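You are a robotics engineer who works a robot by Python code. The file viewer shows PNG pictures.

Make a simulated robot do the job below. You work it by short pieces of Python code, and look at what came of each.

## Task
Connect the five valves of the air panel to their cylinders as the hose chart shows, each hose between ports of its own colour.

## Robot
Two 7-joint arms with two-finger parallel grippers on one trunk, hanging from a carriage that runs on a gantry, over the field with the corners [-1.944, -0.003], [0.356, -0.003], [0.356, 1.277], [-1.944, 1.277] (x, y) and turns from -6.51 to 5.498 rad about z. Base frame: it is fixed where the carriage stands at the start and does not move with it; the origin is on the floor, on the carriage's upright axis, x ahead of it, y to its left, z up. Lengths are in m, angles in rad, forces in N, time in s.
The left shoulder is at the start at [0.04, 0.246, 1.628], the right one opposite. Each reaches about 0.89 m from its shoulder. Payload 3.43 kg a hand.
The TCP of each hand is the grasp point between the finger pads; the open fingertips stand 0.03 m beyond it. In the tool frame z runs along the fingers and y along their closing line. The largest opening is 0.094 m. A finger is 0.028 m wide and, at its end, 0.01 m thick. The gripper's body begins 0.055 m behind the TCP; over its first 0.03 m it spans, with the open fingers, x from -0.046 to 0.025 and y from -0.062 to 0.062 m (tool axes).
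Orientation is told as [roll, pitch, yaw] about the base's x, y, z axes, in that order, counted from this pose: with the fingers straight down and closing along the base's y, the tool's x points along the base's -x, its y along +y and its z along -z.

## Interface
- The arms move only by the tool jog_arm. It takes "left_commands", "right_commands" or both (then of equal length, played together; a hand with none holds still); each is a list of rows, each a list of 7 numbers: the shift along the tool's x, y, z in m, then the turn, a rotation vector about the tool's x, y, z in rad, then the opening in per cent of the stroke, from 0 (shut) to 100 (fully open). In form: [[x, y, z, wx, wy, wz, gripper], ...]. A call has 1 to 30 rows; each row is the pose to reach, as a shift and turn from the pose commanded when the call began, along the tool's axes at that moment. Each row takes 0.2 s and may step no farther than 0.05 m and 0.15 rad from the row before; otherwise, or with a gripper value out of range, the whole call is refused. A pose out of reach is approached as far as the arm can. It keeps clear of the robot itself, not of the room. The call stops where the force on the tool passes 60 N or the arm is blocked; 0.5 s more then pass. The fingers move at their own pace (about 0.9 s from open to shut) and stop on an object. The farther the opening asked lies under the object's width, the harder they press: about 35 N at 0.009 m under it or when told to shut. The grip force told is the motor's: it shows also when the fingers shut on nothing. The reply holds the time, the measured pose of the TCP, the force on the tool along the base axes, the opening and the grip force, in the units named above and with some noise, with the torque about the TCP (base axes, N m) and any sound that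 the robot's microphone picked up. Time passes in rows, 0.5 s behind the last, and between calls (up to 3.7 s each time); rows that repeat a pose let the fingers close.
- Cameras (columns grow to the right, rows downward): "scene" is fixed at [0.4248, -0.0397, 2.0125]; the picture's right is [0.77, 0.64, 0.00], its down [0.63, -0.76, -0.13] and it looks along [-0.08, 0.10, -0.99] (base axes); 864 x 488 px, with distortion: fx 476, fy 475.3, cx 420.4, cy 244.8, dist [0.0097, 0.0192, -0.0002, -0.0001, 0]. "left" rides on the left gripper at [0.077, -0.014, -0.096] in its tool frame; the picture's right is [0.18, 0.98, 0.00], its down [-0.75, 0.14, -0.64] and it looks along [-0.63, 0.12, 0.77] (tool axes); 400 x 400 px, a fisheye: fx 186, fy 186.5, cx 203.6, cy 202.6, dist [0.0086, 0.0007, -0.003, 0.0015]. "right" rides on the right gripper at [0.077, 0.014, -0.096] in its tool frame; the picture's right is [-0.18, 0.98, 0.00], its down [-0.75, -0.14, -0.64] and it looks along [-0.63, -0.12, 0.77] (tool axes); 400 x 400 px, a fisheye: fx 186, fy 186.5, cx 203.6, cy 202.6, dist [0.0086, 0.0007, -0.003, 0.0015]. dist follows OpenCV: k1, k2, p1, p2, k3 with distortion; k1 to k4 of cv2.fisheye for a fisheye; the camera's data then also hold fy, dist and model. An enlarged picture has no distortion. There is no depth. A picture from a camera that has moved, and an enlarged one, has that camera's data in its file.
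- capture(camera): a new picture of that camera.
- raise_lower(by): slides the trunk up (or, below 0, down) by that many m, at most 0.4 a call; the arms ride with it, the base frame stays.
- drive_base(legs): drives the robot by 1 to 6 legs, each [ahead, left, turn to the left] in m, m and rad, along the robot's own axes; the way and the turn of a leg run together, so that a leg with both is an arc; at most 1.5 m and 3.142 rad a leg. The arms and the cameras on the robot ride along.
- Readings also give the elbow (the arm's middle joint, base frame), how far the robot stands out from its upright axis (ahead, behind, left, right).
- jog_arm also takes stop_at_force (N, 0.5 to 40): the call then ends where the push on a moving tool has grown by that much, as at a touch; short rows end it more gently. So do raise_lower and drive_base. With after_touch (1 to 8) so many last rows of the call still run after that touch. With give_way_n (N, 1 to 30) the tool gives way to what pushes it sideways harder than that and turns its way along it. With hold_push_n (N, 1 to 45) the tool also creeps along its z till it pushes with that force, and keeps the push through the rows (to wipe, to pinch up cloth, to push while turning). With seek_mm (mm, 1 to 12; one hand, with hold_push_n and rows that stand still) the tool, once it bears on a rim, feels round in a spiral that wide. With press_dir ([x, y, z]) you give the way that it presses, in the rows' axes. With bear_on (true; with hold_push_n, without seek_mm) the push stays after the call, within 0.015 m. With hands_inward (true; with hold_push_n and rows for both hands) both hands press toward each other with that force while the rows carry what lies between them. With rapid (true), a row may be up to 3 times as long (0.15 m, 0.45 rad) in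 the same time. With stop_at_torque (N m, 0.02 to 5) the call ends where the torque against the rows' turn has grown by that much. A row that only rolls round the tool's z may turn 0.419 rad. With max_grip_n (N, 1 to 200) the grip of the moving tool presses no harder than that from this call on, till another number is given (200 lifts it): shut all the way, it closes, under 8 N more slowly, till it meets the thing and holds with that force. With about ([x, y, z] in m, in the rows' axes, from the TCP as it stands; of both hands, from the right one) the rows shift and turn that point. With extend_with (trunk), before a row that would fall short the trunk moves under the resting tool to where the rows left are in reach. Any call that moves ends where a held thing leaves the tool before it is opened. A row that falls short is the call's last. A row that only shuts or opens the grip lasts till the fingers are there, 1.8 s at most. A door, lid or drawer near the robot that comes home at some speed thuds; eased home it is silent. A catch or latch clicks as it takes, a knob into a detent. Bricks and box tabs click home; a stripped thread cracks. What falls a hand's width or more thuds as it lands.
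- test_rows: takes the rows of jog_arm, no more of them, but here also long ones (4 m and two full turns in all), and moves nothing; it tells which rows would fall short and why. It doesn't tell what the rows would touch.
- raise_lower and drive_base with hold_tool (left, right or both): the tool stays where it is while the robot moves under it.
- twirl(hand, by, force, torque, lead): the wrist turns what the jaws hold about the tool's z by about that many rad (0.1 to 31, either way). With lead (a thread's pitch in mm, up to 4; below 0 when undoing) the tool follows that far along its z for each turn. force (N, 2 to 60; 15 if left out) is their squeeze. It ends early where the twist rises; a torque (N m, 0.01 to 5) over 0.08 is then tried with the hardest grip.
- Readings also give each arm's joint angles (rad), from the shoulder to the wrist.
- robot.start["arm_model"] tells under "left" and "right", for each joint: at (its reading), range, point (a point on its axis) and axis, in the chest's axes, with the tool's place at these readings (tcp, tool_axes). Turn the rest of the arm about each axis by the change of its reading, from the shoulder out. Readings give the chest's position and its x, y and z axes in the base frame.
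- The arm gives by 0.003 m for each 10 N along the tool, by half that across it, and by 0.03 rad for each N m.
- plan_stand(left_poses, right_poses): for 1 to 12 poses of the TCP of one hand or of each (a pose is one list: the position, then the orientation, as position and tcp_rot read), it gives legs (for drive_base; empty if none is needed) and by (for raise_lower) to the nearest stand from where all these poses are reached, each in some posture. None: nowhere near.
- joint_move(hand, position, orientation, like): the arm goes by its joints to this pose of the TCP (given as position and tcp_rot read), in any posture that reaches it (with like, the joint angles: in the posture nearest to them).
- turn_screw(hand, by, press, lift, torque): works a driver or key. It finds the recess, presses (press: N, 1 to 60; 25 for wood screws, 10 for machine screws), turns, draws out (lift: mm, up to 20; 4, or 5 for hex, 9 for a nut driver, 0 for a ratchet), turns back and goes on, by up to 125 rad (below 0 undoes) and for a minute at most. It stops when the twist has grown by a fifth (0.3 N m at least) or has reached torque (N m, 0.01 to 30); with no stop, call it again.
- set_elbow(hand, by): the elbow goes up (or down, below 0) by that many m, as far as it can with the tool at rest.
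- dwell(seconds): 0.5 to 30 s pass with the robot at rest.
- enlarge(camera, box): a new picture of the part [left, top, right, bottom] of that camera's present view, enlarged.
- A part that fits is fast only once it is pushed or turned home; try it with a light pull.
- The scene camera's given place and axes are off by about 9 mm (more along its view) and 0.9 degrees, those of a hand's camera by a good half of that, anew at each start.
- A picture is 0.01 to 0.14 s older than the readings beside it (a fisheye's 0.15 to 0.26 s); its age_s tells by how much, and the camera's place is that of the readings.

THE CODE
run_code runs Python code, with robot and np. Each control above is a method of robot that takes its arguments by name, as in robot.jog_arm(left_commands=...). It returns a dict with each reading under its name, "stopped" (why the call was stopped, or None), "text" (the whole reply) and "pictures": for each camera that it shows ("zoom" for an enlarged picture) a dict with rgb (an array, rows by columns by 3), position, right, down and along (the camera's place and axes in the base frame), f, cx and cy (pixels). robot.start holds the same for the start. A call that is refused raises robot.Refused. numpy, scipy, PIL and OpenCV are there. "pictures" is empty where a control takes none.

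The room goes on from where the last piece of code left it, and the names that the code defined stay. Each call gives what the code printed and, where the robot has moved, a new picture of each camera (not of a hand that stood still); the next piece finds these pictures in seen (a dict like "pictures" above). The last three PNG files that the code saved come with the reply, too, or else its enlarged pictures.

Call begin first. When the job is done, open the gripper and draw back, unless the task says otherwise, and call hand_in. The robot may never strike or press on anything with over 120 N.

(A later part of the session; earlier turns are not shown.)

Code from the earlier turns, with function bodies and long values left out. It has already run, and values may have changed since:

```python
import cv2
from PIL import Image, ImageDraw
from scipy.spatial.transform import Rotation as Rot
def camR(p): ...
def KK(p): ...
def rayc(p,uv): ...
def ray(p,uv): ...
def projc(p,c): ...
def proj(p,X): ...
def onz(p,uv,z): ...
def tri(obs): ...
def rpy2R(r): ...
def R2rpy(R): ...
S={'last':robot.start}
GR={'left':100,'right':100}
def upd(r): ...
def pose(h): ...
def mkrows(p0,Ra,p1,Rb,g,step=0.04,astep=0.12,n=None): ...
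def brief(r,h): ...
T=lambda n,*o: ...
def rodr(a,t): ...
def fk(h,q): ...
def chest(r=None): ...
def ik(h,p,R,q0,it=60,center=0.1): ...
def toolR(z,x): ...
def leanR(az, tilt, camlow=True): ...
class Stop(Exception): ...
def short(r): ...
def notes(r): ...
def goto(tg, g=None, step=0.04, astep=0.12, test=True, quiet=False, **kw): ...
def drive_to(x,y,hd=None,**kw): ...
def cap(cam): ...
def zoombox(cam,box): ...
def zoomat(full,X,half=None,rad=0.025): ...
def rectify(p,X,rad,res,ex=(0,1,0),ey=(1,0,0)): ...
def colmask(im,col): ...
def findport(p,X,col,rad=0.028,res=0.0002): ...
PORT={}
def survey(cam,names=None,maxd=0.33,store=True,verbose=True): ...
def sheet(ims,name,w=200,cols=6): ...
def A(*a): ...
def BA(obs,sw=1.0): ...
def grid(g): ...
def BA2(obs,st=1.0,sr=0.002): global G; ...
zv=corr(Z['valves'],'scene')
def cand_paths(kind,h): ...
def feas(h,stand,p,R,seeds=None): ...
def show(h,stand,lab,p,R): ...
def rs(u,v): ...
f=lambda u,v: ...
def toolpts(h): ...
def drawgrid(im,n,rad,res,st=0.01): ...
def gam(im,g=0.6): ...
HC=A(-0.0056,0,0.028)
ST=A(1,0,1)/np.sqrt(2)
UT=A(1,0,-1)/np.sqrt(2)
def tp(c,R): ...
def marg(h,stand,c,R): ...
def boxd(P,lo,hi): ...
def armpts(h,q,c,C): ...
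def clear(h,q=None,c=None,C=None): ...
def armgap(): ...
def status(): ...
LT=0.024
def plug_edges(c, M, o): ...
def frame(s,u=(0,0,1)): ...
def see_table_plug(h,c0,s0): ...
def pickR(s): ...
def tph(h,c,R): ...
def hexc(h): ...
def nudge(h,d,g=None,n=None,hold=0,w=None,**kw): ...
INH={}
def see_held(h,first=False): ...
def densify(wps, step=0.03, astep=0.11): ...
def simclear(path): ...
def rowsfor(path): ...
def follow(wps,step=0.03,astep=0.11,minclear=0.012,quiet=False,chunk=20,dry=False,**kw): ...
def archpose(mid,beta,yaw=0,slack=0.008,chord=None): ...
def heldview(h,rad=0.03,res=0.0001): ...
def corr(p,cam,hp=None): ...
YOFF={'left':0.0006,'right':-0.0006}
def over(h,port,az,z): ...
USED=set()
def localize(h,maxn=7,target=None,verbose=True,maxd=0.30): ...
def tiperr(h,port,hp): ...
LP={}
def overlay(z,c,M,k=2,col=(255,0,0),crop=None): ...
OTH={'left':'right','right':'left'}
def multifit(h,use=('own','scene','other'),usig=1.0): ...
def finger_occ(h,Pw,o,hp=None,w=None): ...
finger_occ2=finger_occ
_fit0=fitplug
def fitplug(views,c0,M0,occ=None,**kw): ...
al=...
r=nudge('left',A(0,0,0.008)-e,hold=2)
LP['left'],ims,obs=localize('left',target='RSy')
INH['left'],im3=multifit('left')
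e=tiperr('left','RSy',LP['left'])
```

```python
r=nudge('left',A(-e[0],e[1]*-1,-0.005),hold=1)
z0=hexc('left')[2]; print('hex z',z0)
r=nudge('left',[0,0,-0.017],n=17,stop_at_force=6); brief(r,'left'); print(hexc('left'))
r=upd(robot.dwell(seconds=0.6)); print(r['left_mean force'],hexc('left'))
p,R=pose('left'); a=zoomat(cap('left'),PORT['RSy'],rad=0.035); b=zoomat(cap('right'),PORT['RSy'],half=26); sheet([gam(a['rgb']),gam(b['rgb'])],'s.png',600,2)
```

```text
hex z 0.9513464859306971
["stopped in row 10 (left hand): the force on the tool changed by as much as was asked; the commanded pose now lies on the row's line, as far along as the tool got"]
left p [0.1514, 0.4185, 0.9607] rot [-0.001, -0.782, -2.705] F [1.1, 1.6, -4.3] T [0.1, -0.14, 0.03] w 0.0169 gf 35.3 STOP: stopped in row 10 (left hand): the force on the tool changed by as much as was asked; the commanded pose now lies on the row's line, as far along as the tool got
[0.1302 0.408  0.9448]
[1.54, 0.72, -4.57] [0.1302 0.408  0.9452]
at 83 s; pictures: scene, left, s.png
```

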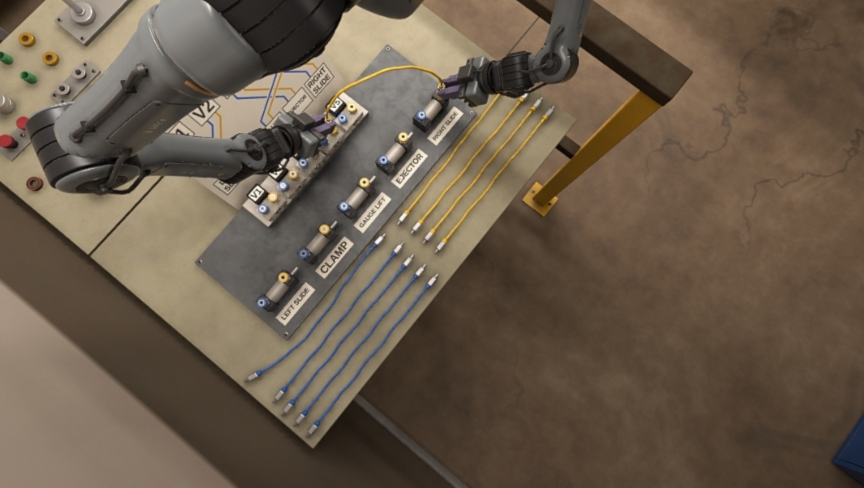

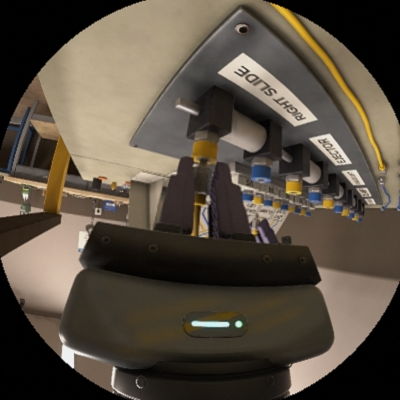

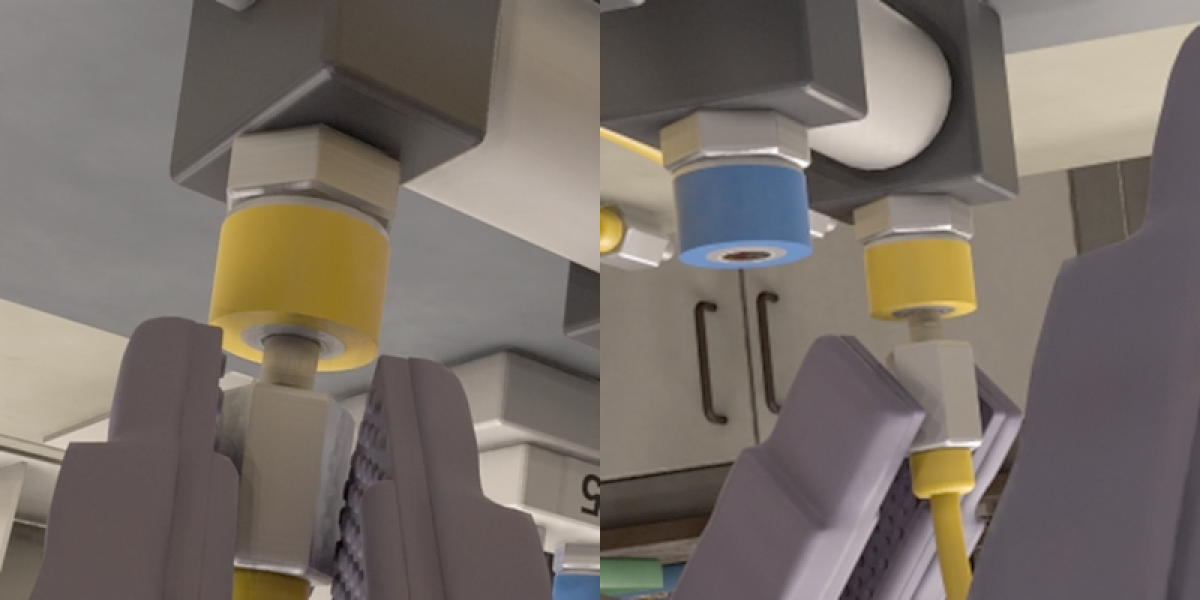

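```python
r=nudge('left',[0,0,-0.016],n=16,stop_at_force=25); brief(r,'left'); print(hexc('left'))
r=upd(robot.dwell(seconds=0.6)); print(r['left_mean force'],hexc('left'),notes(r))
a=zoomat(cap('left'),PORT['RSy'],rad=0.035); b=zoomat(cap('right'),PORT['RSy'],half=26); sheet([gam(a['rgb']),gam(b['rgb'])],'s.png',600,2)
```

```text
['heard: snap']
left p [0.1525, 0.4193, 0.9512] rot [0.006, -0.804, -2.711] F [0.2, 3.3, 20.9] T [-0.09, 0.33, -0.05] w 0.0169 gf 34.8 STOP: None
[0.131  0.4086 0.9358]
[0.31, 2.99, 21.33] [0.1309 0.4086 0.9359] []
at 88 s; pictures: scene, left, s.png
```

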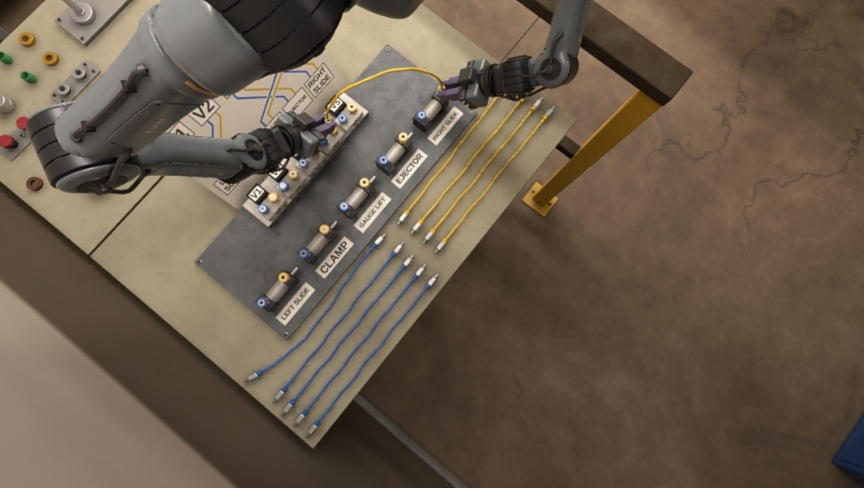

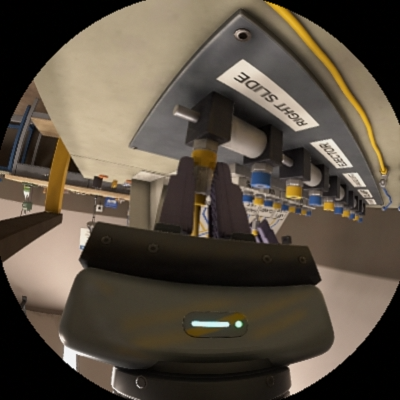

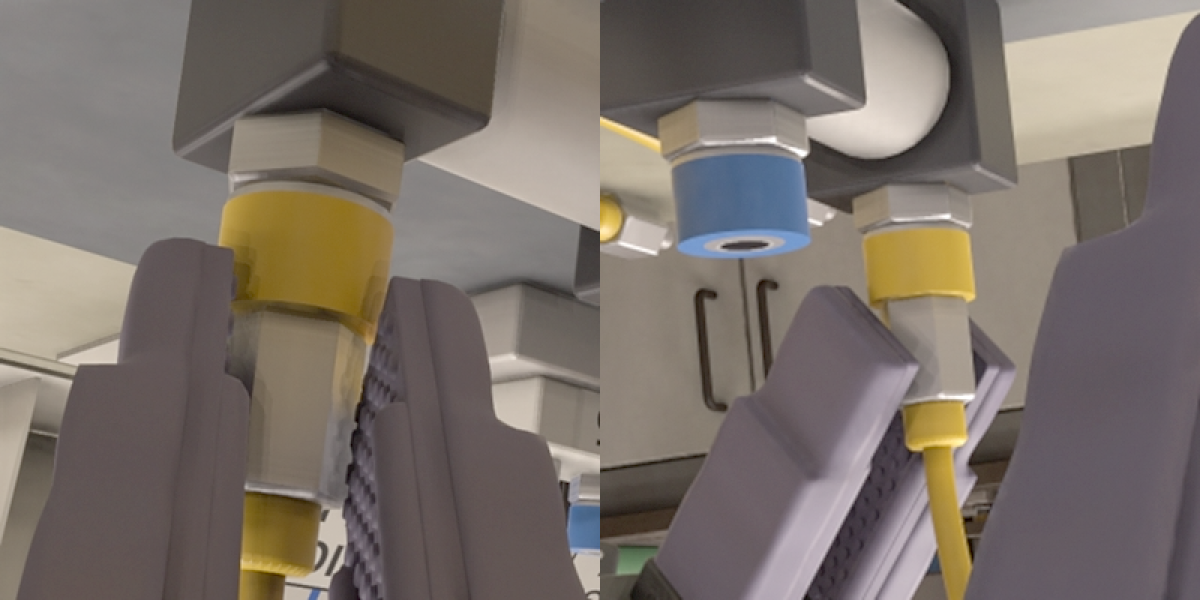

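```python
r=nudge('left',[0,0,0.005],n=5,hold=2); print(r.get('left_mean force'),hexc('left'))
r=nudge('left',[0,0,0.003],n=3,hold=2); print(r.get('left_mean force'),hexc('left'))
a=zoomat(cap('left'),PORT['RSy'],rad=0.035); b=zoomat(cap('right'),PORT['RSy'],half=26); sheet([gam(a['rgb']),gam(b['rgb'])],'s.png',600,2)
```

```text
[0.28, 1.01, 4.63] [0.1308 0.4086 0.9359]
[0.19, 0.06, -4.64] [0.1314 0.4072 0.935 ]
at 90 s; pictures: scene, s.png
```

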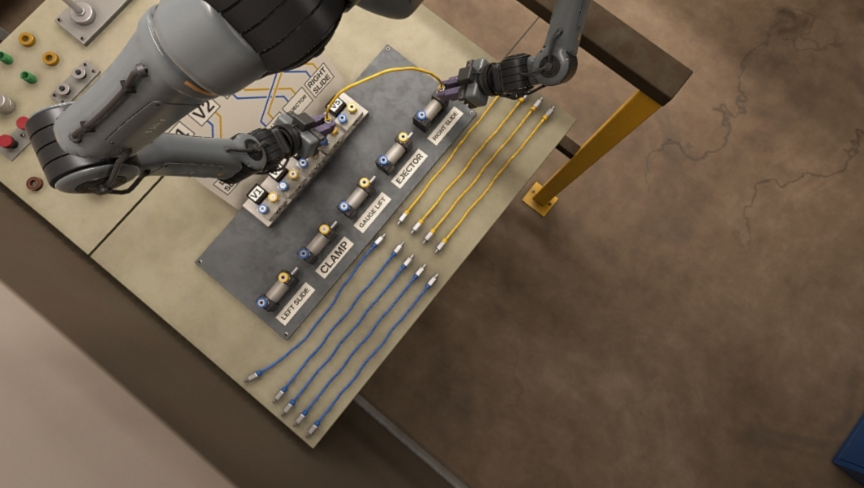

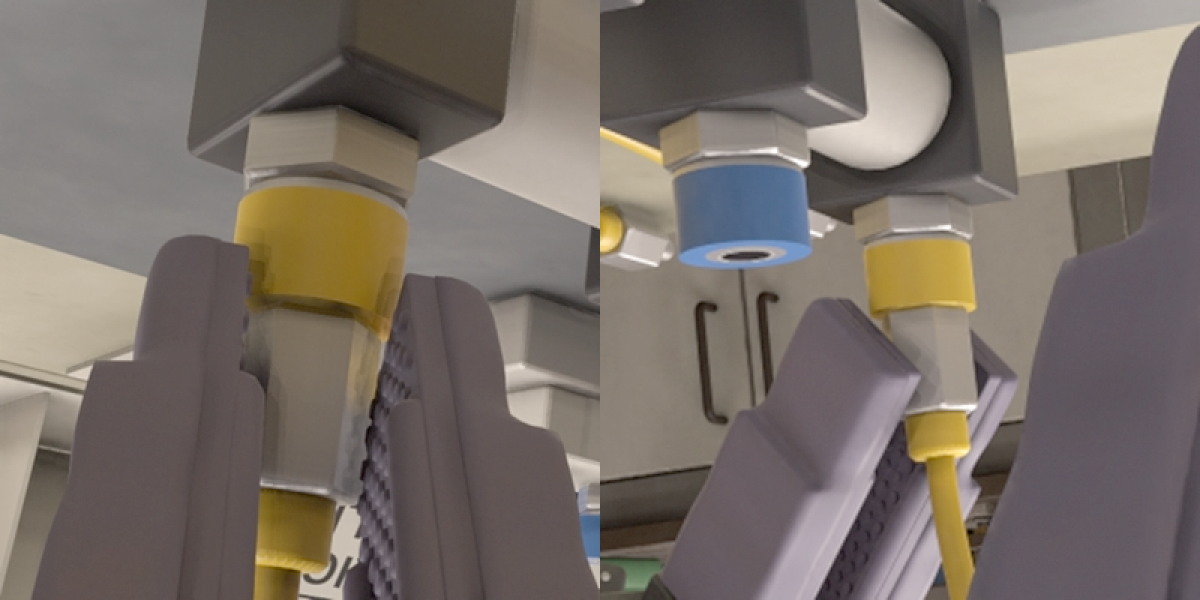

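```python
r=nudge('left',[0,0,0.002],n=2,hold=2); print(r.get('left_mean force'),hexc('left'),r['left_contact_force'])
r=nudge('left',[0,0,-0.0038],n=3,hold=2); print(r.get('left_mean force'),hexc('left'))
USED.add('RSy')
LP['right'],ims,obs=localize('right',target='V4y'); e=tiperr('right','V4y',LP['right'])
r=nudge('right',A(0,0,0.008)-e,hold=2); upd(robot.dwell(seconds=0.5))
LP['right'],ims,obs=localize('right',target='V4y'); e=tiperr('right','V4y',LP['right'])
a=zoomat(cap('right'),PORT['V4y'],rad=0.035); b=zoomat(cap('left'),PORT['V4y'],half=26); sheet([gam(a['rgb']),gam(b['rgb'])],'s.png',600,2)
```

```text
[0.62, -0.23, -11.68] [0.1312 0.4071 0.9351] [0.2, -0.5, -11.7]
[2.33, 2.77, -0.06] [0.1314 0.4072 0.9352]
right loc ['V3y', 'V4b', 'GLy', 'EJb'] corr mm/mrad [-0.5 -0.7 -0.4 -0.7 -0.9 -2.7] sd [0.1  0.27 0.24] res [0.03 0.03 0.01 0.  ]
right V4y tip-port mm [ 0.31  0.2  21.74] along lean/lat -0.15 -0.35 axis [-0.008 -0.011 -1.   ]
right loc ['V3b', 'V3y', 'GLy'] corr mm/mrad [-0.3  0.3 -0.5  0.6  0.1 -2. ] sd [0.17 0.23 0.31] res [0.03 0.03 0.  ]
right V4y tip-port mm [ 0.18 -0.06  8.48] along lean/lat 0.06 -0.18 axis [-0.009 -0.009 -1.   ]
at 94 s; pictures: scene, right, s.png
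```

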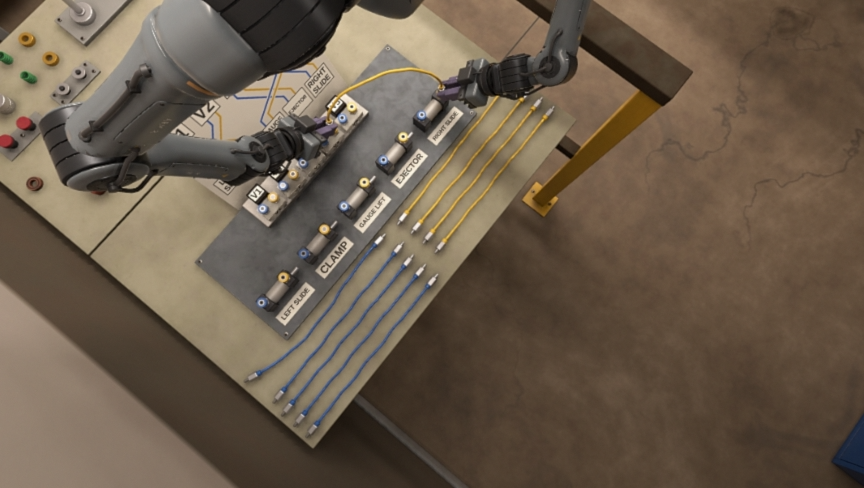

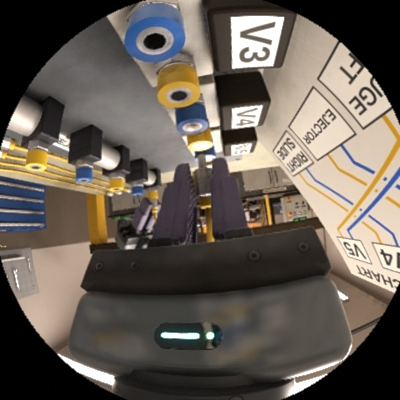

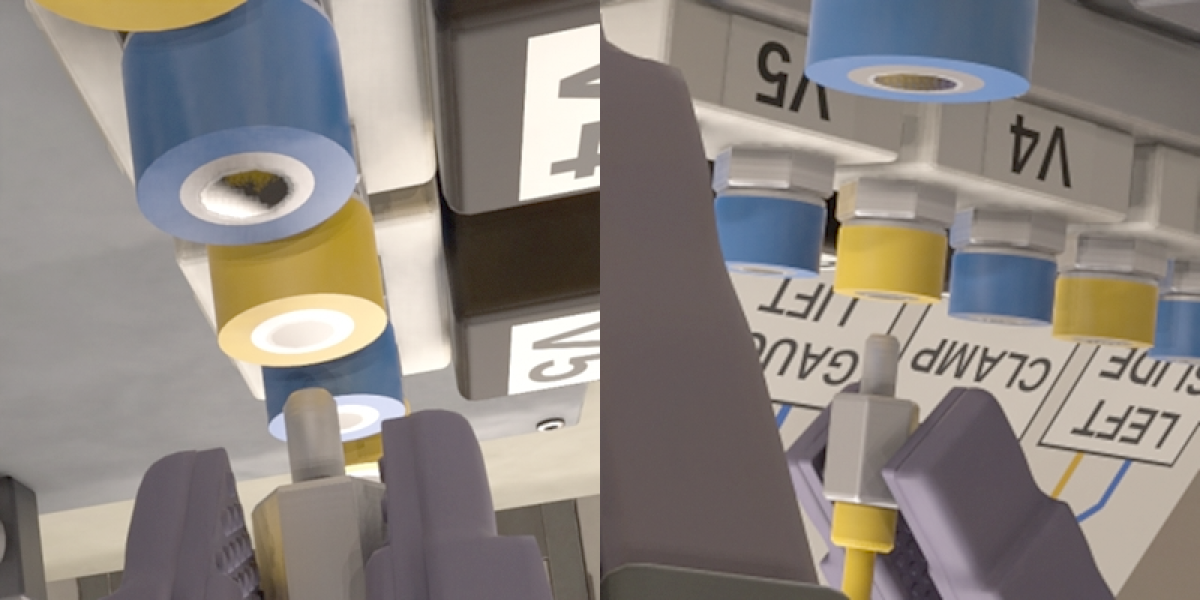

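```python
def fz(r,h): return np.array(r.get(h+'_mean force',r[h+'_contact_force']))
def enter(h,port,e):
    z0=hexc(h)[2]; r=nudge(h,A(-e[0],-e[1],min(0,0.003-e[2])),hold=1)
    r=nudge(h,[0,0,-0.010],n=10,stop_at_force=6); dep=z0-hexc(h)[2]-e[2]
    print(h,port,'entry depth mm',round(dep*1000,1),'F',r[h+'_contact_force'],'snap' in r['text']); return dep
def home(h,port,dep):
    d=0.013-dep+0.0075; r=nudge(h,[0,0,-d],n=int(d/0.001),hold=2,stop_at_force=34); snap='snap' in r['text']
    r=upd(robot.dwell(seconds=0.5)); f=fz(r,h); print(h,port,'snap',snap,'F',f,'hex z',hexc(h)[2].round(4)); return snap,f
def pulltest(h,port,f):
    z0=hexc(h)[2]; r=nudge(h,[0,0,(f[2]+9)/3200],n=6,hold=3); f=fz(r,h); print(h,'pull F',f,'rise mm',round((hexc(h)[2]-z0)*1000,1))
    ok=f[2]<-6 and hexc(h)[2]<0.938
    r=nudge(h,[0,0,(f[2]-1)/3200],n=3,hold=2); print(h,'rest F',fz(r,h),'OK' if ok else 'NOT HELD')
    if ok: USED.add(port)
    return ok
dep=enter('right','V4y',e)
if dep>0.0025:
    snap,f=home('right','V4y',dep)
    if snap: pulltest('right','V4y',f)
a=zoomat(cap('right'),PORT['V4y'],rad=0.035); b=zoomat(cap('left'),PORT['V4y'],half=26); sheet([gam(a['rgb']),gam(b['rgb'])],'s.png',600,2)
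```

```text
["stopped in row 10 (right hand): the force on the tool changed by as much as was asked; the commanded pose now lies on the row's line, as far along as the tool got"]
right V4y entry depth mm 5.3 F [1.5, 2.3, -4.3] False
right V4y snap False F [ 4.59 -3.28 24.52] hex z 0.9377
at 102 s; pictures: scene, right, s.png
```

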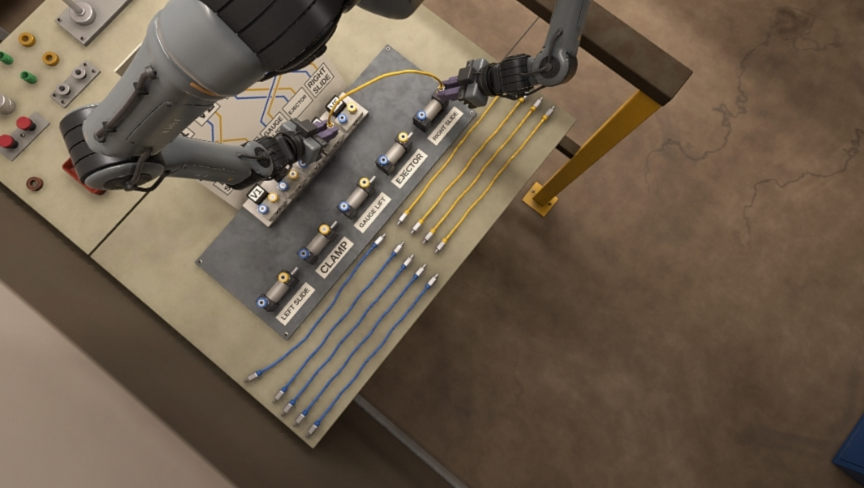

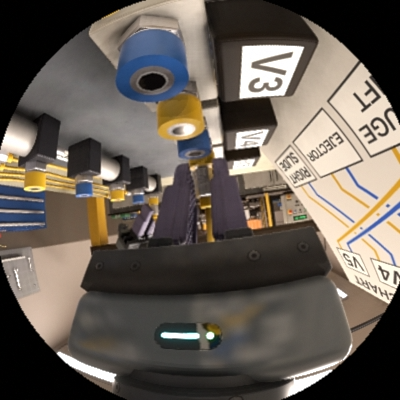

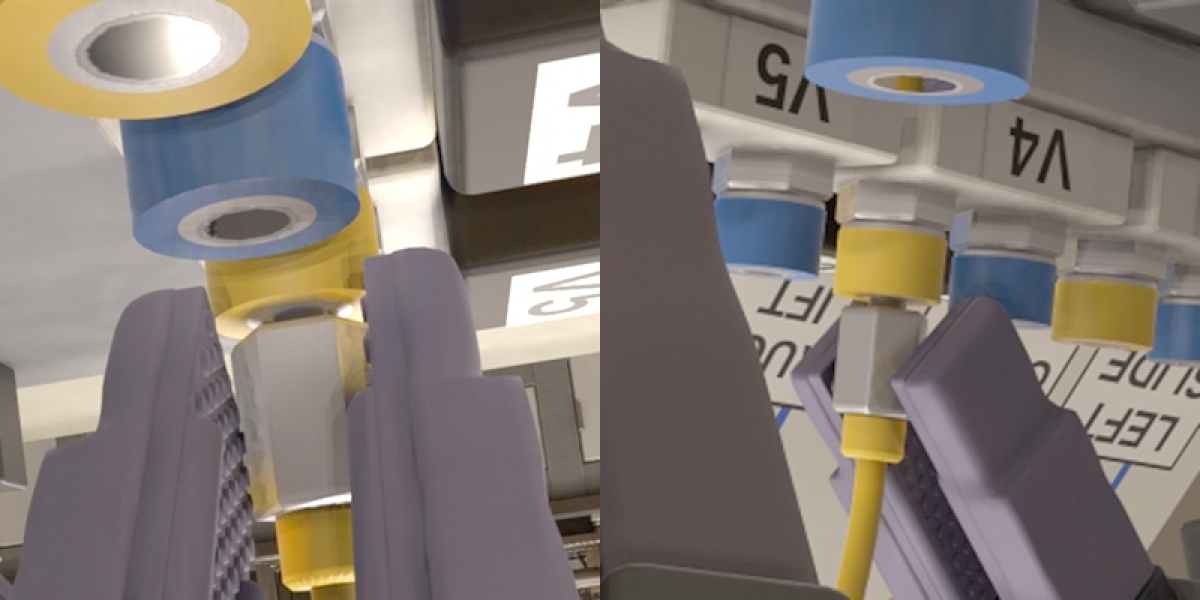

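```python
r=S['last']; print(r['right_torque'],r['right_mean force'],r['right_tcp_rot']); p,R=pose('right'); f=np.array(r['right_mean force']); print('expected T if at stem',np.cross(PORT['V4y']-p,f))
r=nudge('right',[0.0007,-0.0005,-0.002],n=3,hold=3); print(fz(r,'right'),hexc('right'),r['right_torque'])
```

```text
[0.41, -0.03, -0.01] [4.59, -3.28, 24.52] [-0.002, -0.803, 1.568]
expected T if at stem [ 0.5202 -0.1544 -0.118 ]
[ 4.03 -2.37 30.06] [-0.012   0.171   0.9376] [0.51, 0.0, -0.05]
at 103 s; pictures: scene
```

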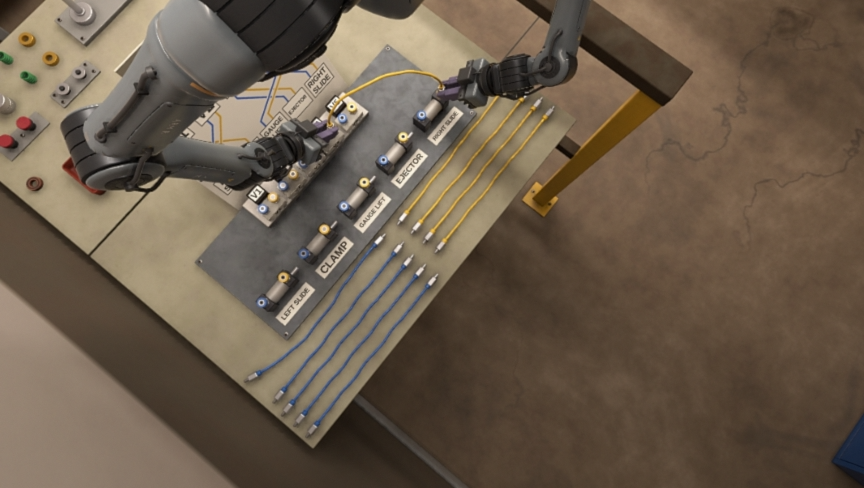

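```python
LP['right'],ims,obs=localize('right')
a=corr(zoombox('right',[170,90,290,210])['raw'],'right',LP['right'])
p,R=LP['right']
for nm,v in dict(lowcorner_chartside=A(0.014,0.0185,0.03),low2=A(0.014,-0.0185,0.03)).items(): print(nm,p+R@v)
im=cv2.resize(gam(a['rgb']),None,fx=2.5,fy=2.5,interpolation=cv2.INTER_CUBIC); Image.fromarray(im).save('a.png')
b=rectify(zv,A(-0.04,0.125,0.915),0.06,0.00012)[0]; Image.fromarray(drawgrid(gam(b),b.shape[0],0.06,0.00012)).save('b.png')
```

```text
right loc ['V3b', 'V3y', 'GLy'] corr mm/mrad [-0.1  1.  -0.2 -0.6 -0.9 -2.5] sd [0.22 0.29 0.28] res [0.04 0.04 0.01]
lowcorner_chartside [-0.0313  0.1601  0.9218]
low2 [0.0057 0.1599 0.9218]
at 103 s; pictures: a.png, b.png
```

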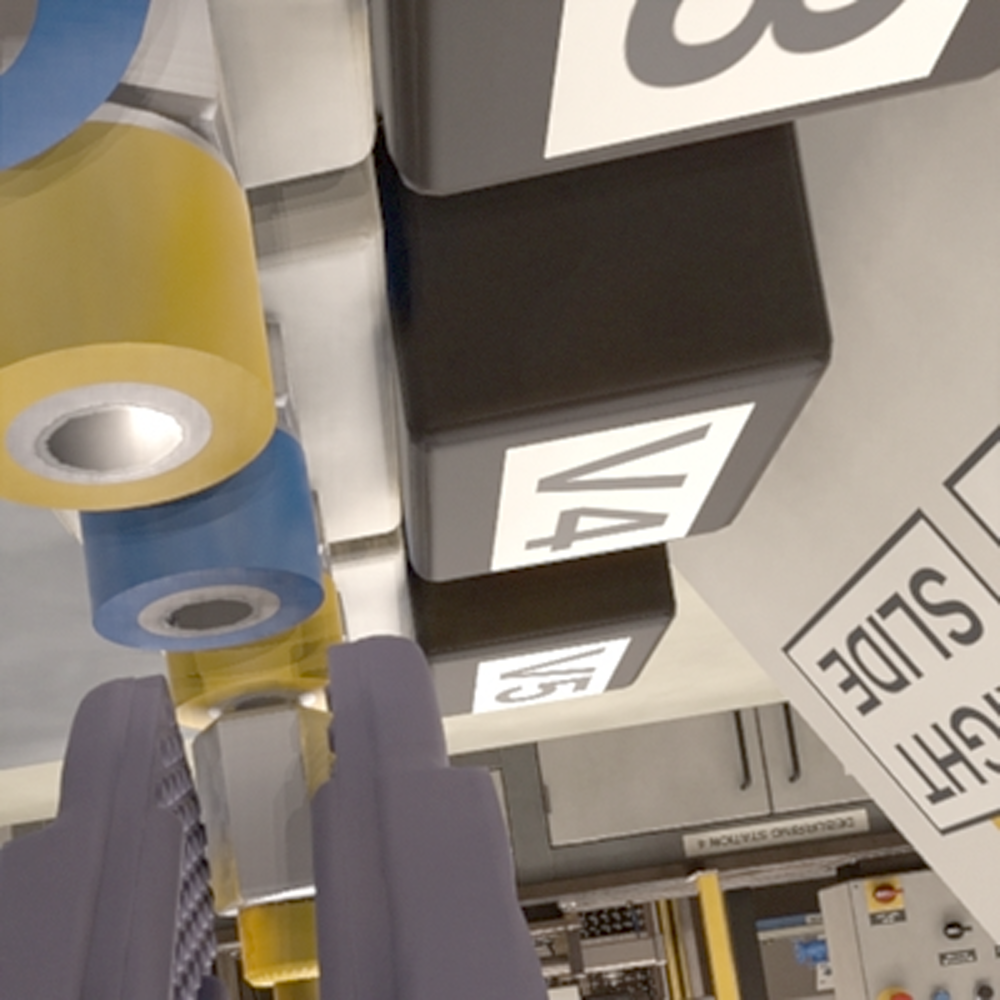

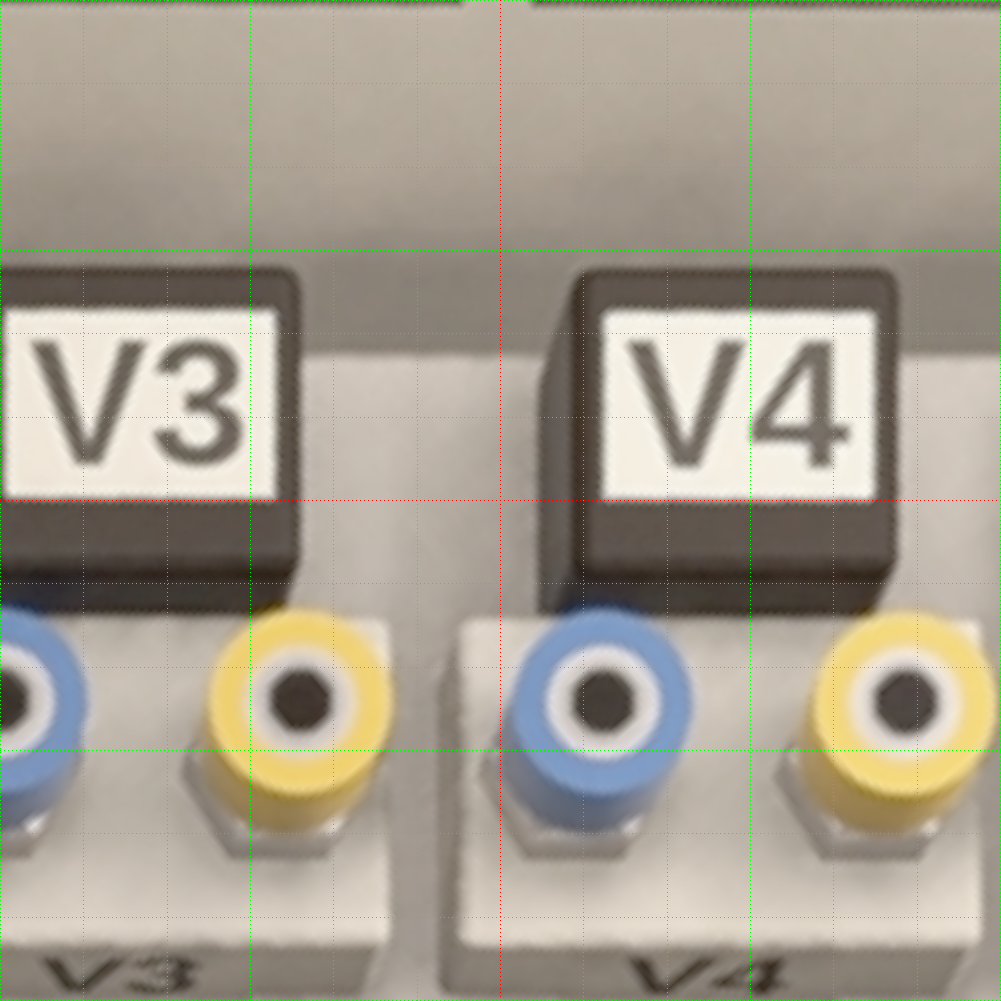

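```python
def turn_about(h,w,piv,d=(0,0,0),**kw):
    p,R=pose(h); Q=Rot.from_rotvec(w).as_matrix(); return nudge(h,Q@(p-piv)+piv-p+np.array(d),w=w,**kw)
def stemT(r,h,port):
    p,R=pose(h); return np.array(r[h+'_torque'])-np.cross(PORT[port]-A(0,0,0.005)-p,fz(r,h))
print(stemT(S['last'],'right','V4y'))
r=turn_about('right',A(-0.02,0,0),PORT['V4y']-A(0,0,0.005),n=4,hold=3); print(fz(r,'right'),hexc('right'),r['right_torque'],r['right_tcp_rot'],stemT(r,'right','V4y'))
```

```text
[-0.174   0.1584  0.0542]
[ 4.46 -2.5  29.91] [-0.012   0.1712  0.9375] [0.52, 0.03, 0.01] [-0.002, -0.795, 1.566] [-0.1401  0.2072  0.1232]
at 105 s; pictures: scene
```

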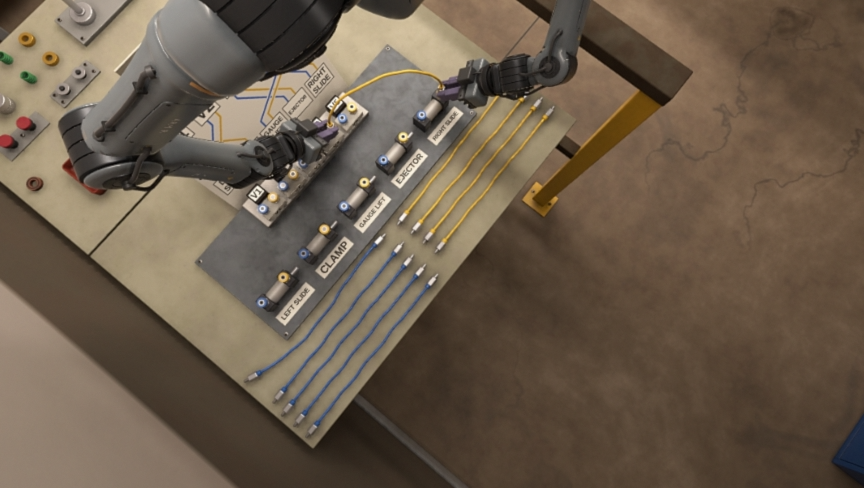

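```python
def meanFT(h,n=4):
    Fs=[];Ts=[]
    for i in range(n):
        r=upd(robot.dwell(seconds=0.5)); Fs.append(fz(r,h));Ts.append(r[h+'_torque'])
    return np.mean(Fs,0),np.mean(Ts,0)
def rep(h,port):
    f,t=meanFT(h); p,R=pose(h); print('F',f.round(1),'Tstem',(t-np.cross(PORT[port]-A(0,0,0.005)-p,f)).round(3),'hex',hexc(h),S['last'][h+'_tcp_rot']); return f
rep('right','V4y')
nudge('right',[0,0,0.0045],n=4,hold=1); rep('right','V4y')
nudge('right',[0,0,0.0045],n=4,hold=1); rep('right','V4y')
LP['right'],ims,obs=localize('right'); LP['left']=pose('left')
INH['right'],ims=multifit('right',('own','scene')); tiperr('right','V4y',LP['right'])
b=zoomat(cap('left'),PORT['V4y'],half=14); sheet(ims+[gam(b['rgb'])],'s.png',500,3)
```

```text
F [ 4.3 -2.3 29.8] Tstem [-0.162  0.191  0.12 ] hex [-0.012   0.1712  0.9375] [-0.002, -0.795, 1.566]
F [ 2.  -0.1 16.5] Tstem [-0.065  0.078  0.057] hex [-0.012   0.1712  0.9374] [-0.003, -0.785, 1.568]
F [0.5 2.2 3. ] Tstem [-0.025 -0.001  0.004] hex [-0.0116  0.1727  0.9388] [0.0, -0.772, 1.567]
right loc ['V3b', 'V3y', 'GLy'] corr mm/mrad [-0.4 -0.1 -1.7 -0.3 -1.8 -3.5] sd [0.21 0.27 0.3 ] res [0.05 0.06 0.01]
right ('own', 'scene') d(s,u,y) [-0.28  0.64  0.11] tilt [-1.   0.3] tip u 0.22 q 0.6
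right V4y tip-port mm [ -0.26  -0.12 -10.35] along lean/lat -0.02 0.28 axis [-0.004  0.004 -1.   ]
at 113 s; pictures: scene, s.png
```

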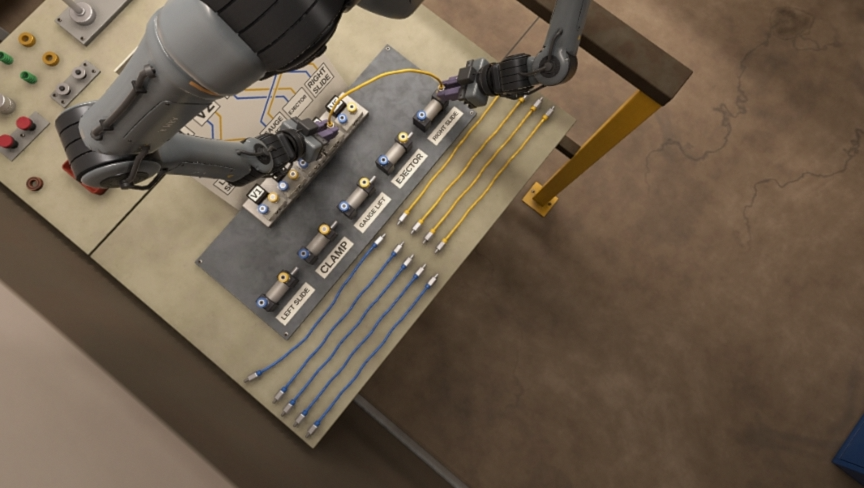

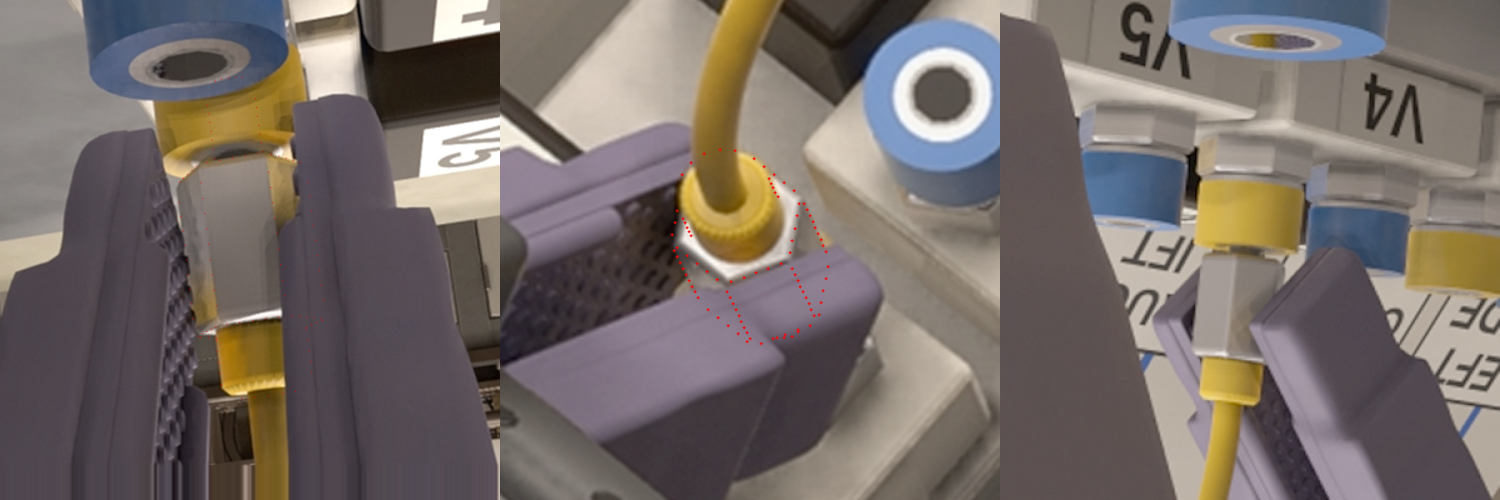

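```python
h='right'
r=turn_about(h,A(0.012,0,0),PORT['V4y'],d=(0,0.0005,0.0005),n=2,hold=1); print(fz(r,h))
r=nudge(h,[0,0,0],g=25,n=2); print(r['right_grip_width'])
r=nudge(h,[0,0,0.004],n=2,hold=1)
r=nudge(h,[0,0,0],g=0,n=3); brief(r,h)
r=nudge(h,[0,0,-0.0095],n=10,hold=3,stop_at_force=34); print(fz(r,h),hexc(h)); f=rep(h,'V4y')
a=zoomat(cap('right'),PORT['V4y'],rad=0.035); b=zoomat(cap('left'),PORT['V4y'],half=14); sheet([gam(a['rgb']),gam(b['rgb'])],'s.png',500,2)
```

```text
[-0.2  0.6  4.4]
0.0238
right p [-0.0124, 0.1486, 0.9563] rot [-0.001, -0.777, 1.566] F [0.7, -0.6, 0.8] T [-0.01, 0.0, -0.01] w 0.0168 gf 34.7 STOP: None
['heard: snap']
[ 2.51 -2.58 21.36] [-0.0115  0.1719  0.9368]
F [ 3.  -2.2 20.3] Tstem [-0.015  0.104  0.026] hex [-0.0115  0.1719  0.9368] [-0.004, -0.796, 1.565]
at 122 s; pictures: scene, s.png
```

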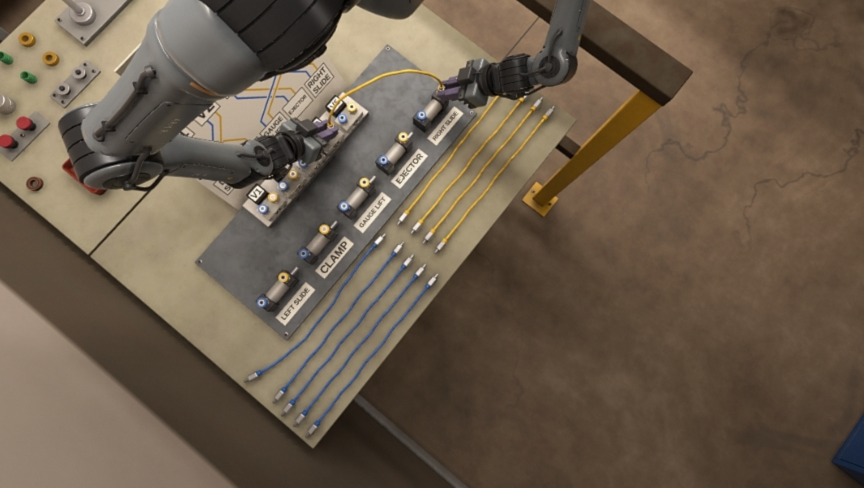

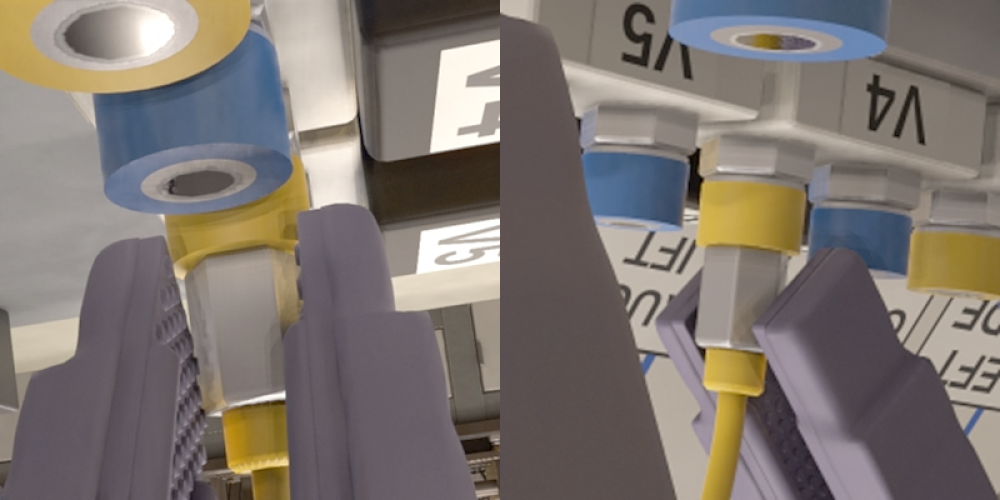

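```python
def pulltest(h,port,f):
    z0=hexc(h)[2]; r=nudge(h,[0,0,(f[2]+10)/3200],n=6,hold=3); f=fz(r,h); rise=hexc(h)[2]-z0; print(h,'pull F',f,'rise mm',round(rise*1000,1))
    ok=f[2]<-7 and rise<0.003
    r=nudge(h,[0,0,(f[2]-1)/3200],n=3,hold=2); print(h,'rest F',fz(r,h),'OK' if ok else 'NOT HELD')
    if ok: USED.add(port)
    return ok
def release(hs,back=0.04,up=0.0):
    for h in hs: GR[h]=29
    r=upd(robot.jog_arm(**{h+'_commands':[[0,0,0,0,0,0,29]]*3 for h in hs})); print([r[h+'_grip_width'] for h in hs],notes(r))
    follow([{h:(pose(h)[0]-back*pose(h)[1][:,2]+A(0,0,up),pose(h)[1]) for h in hs}],step=0.01,quiet=True)
pulltest('right','V4y',f)
release(['left','right'])
follow([{h:(pose(h)[0]+A(0,0,0.05),pose(h)[1]) for h in('left','right')}]); status()
HC=HC+0.004*ST
a=zoombox('scene',[300,30,480,160])
```

```text
right pull F [ 0.09  0.64 -2.19] rise mm 2.2
right rest F [ 0.51  0.07 -2.44] NOT HELD
[0.027, 0.0271] []
rows 2 clear {'left': array([0.066, 0.328]), 'right': array([0.489, 0.113])}
left p [0.1768, 0.4308, 1.0308] rot [0.002, -0.783, -2.706] F [-0.5, 0.1, 0.1] T [-0.02, 0.04, -0.02] w 0.027 gf 0.1 STOP: None
right p [-0.0109, 0.1226, 1.0361] rot [0.005, -0.778, 1.563] F [0.2, -0.2, -0.3] T [0.0, -0.01, 0.02] w 0.0271 gf 0.1 STOP: None
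left q [0.312, 0.552, -1.332, 1.593, -1.272, -0.262, -0.367] elbow [0.239, 0.7458, 1.3404] clear rail/chart 0.078 0.343
right q [-0.949, 0.995, -0.733, 1.749, -0.152, 0.197, -0.454] elbow [-0.0068, -0.1734, 1.4919] clear rail/chart 0.488 0.129
arm gap 0.347 t 128.7
at 129 s; pictures: scene, right, left, 514_zoom.png
```

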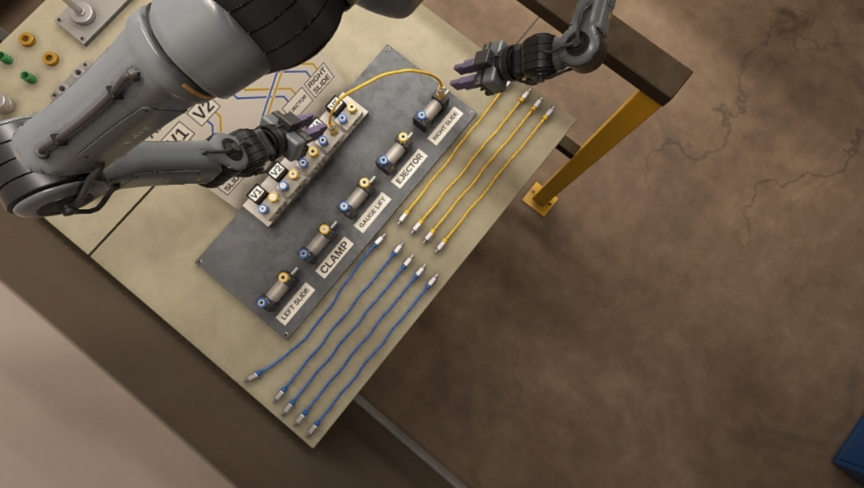

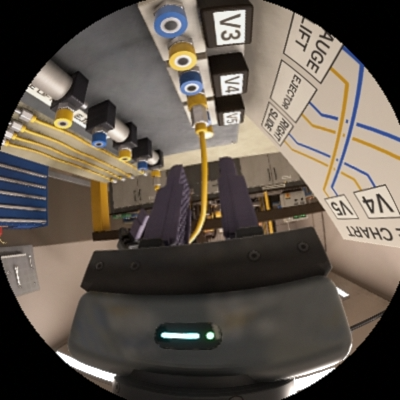

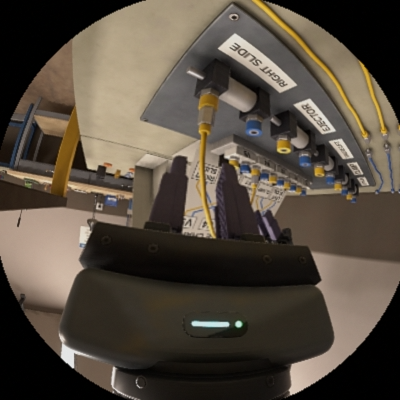

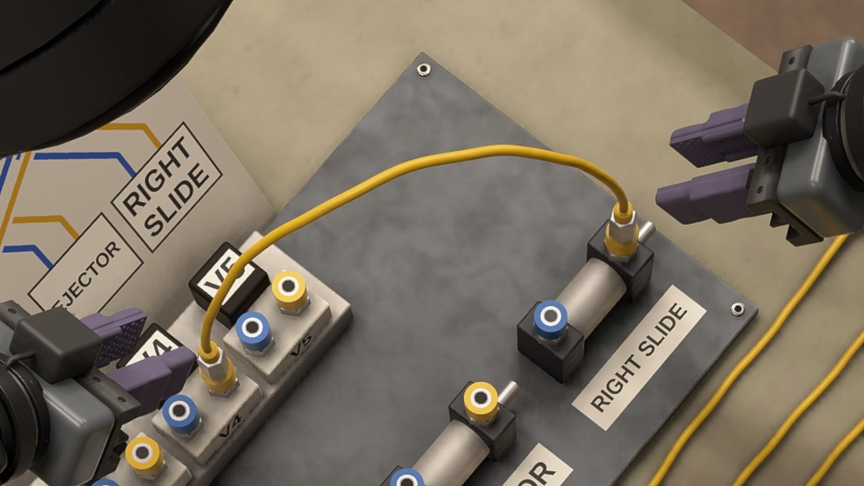

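```python
upd(robot.dwell(seconds=0.5))
ims=[]
for h,n in(('right','V4y'),('left','RSy')):
    hp,_,_=localize(h); z=corr(zoomat(cap(h),PORT[n]+A(0,0,0.008),rad=0.035)['raw'],h,hp)
    c,M,q,im=fitplug([z],PORT[n]+A(0,0,0.012),frame((0,0,-1),hp[1]@UT),sig=(3,0.1,0.1,20,0.5,0.5)); print(n,'gap mm',((c-PORT[n])[2]-0.011)*1000,q); ims+=im
sheet(ims,'s.png',700,2)
```

```text
right loc ['V3b', 'V3y', 'V4b', 'GLy'] corr mm/mrad [-0.5 -0.3 -1.6 -0.9 -2.4 -2.1] sd [0.12 0.24 0.24] res [0.05 0.02 0.04 0.01]
V4y gap mm 1.2854878035927324 0.6540628979297353
left loc ['RSb'] corr mm/mrad [ 0.7  0.2 -1.3  1.3 -1.   0.6] sd [0.85 0.88 0.75] res [0.01]
RSy gap mm 1.6216148871345364 0.6128739462414963
at 129 s; pictures: scene, s.png
```

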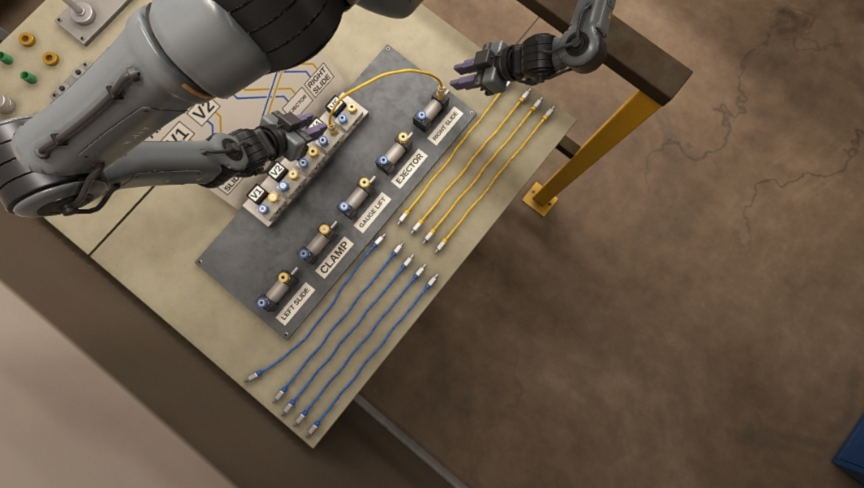

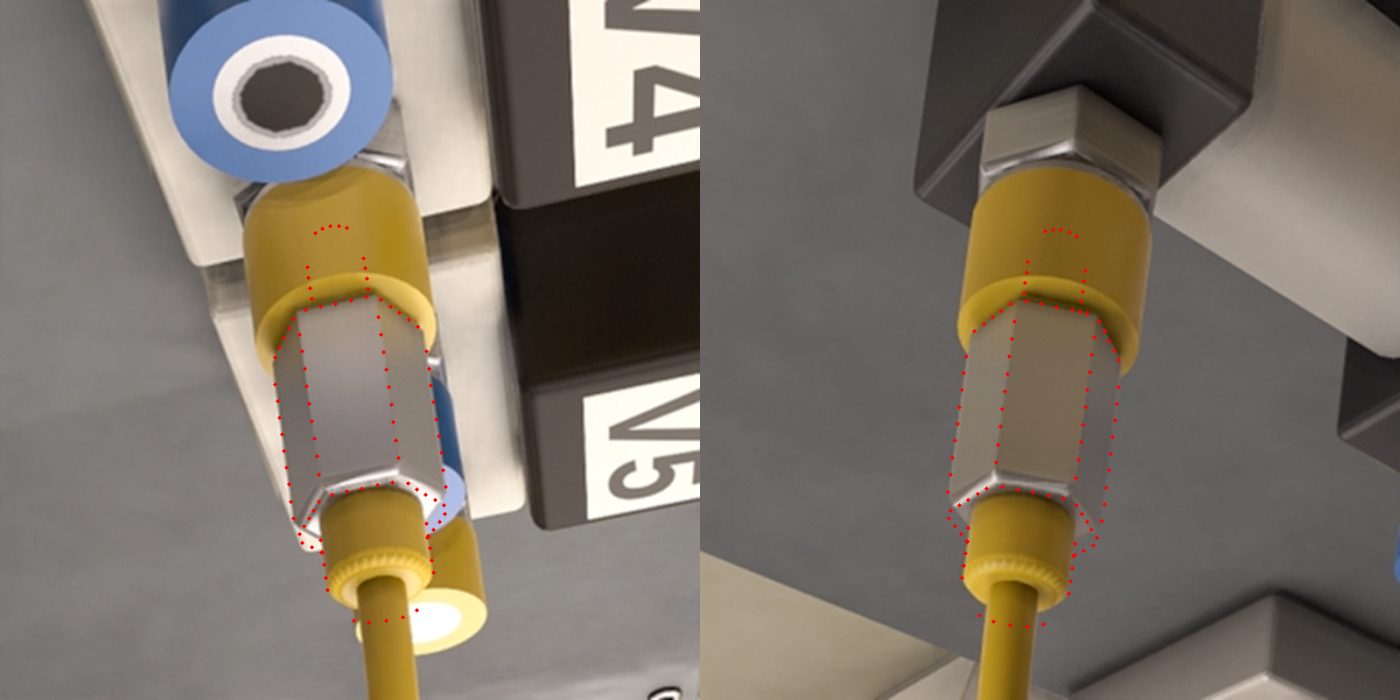

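```python
h='right';n='V4y'
p,R=tph(h,PORT[n]+A(0,0,0.011-0.0015),leanR(-90,45))
follow([{h:(p-0.035*R[:,2],R)},{h:(p-0.01*R[:,2],R)}],step=0.015,quiet=True); upd(robot.dwell(seconds=0.5))
hp,_,_=localize(h); d=(p+R@HC)-(hp[0]+hp[1]@HC); print(d)
r=nudge(h,d,n=4,hold=2); print(fz(r,h))
r=nudge(h,[0,0,0],g=0,n=3); brief(r,h)
ims=[]
def snapview(h,n):
    p,R=pose(h); z=zoomat(cap(h),p+R@(HC+0.003*ST),rad=0.03); return gam(rectify(z,p+R@HC,0.026,0.0001,ex=R[:,1],ey=-R@ST)[0])
ims.append(snapview(h,n))
for k in range(5):
    r=nudge(h,[0,0,0.001],n=1,hold=3); print(fz(r,h),hexc(h)); ims.append(snapview(h,n))
    if fz(r,h)[2]<-9: break
sheet(ims,'s.png',420,3)
```

```text
right loc ['V3b', 'GLy'] corr mm/mrad [ 0.6  0.3 -0.4 -0.   1.4  0.9] sd [0.34 0.48 0.51] res [0.01 0.01]
[-0.0001  0.0092 -0.0056]
[ 0.11  0.41 -0.05]
right p [-0.0137, 0.1499, 0.9527] rot [-0.007, -0.782, 1.577] F [2.3, 1.7, 1.0] T [-0.03, -0.04, -0.03] w 0.0186 gf 35.4 STOP: None
[ 2.55 -0.13 -3.19] [-0.0131  0.1736  0.9328]
[ 2.29 -0.63 -6.95] [-0.0131  0.1737  0.9329]
[  2.39  -1.26 -11.99] [-0.013   0.1736  0.9328]
at 136 s; pictures: scene, right, s.png
```

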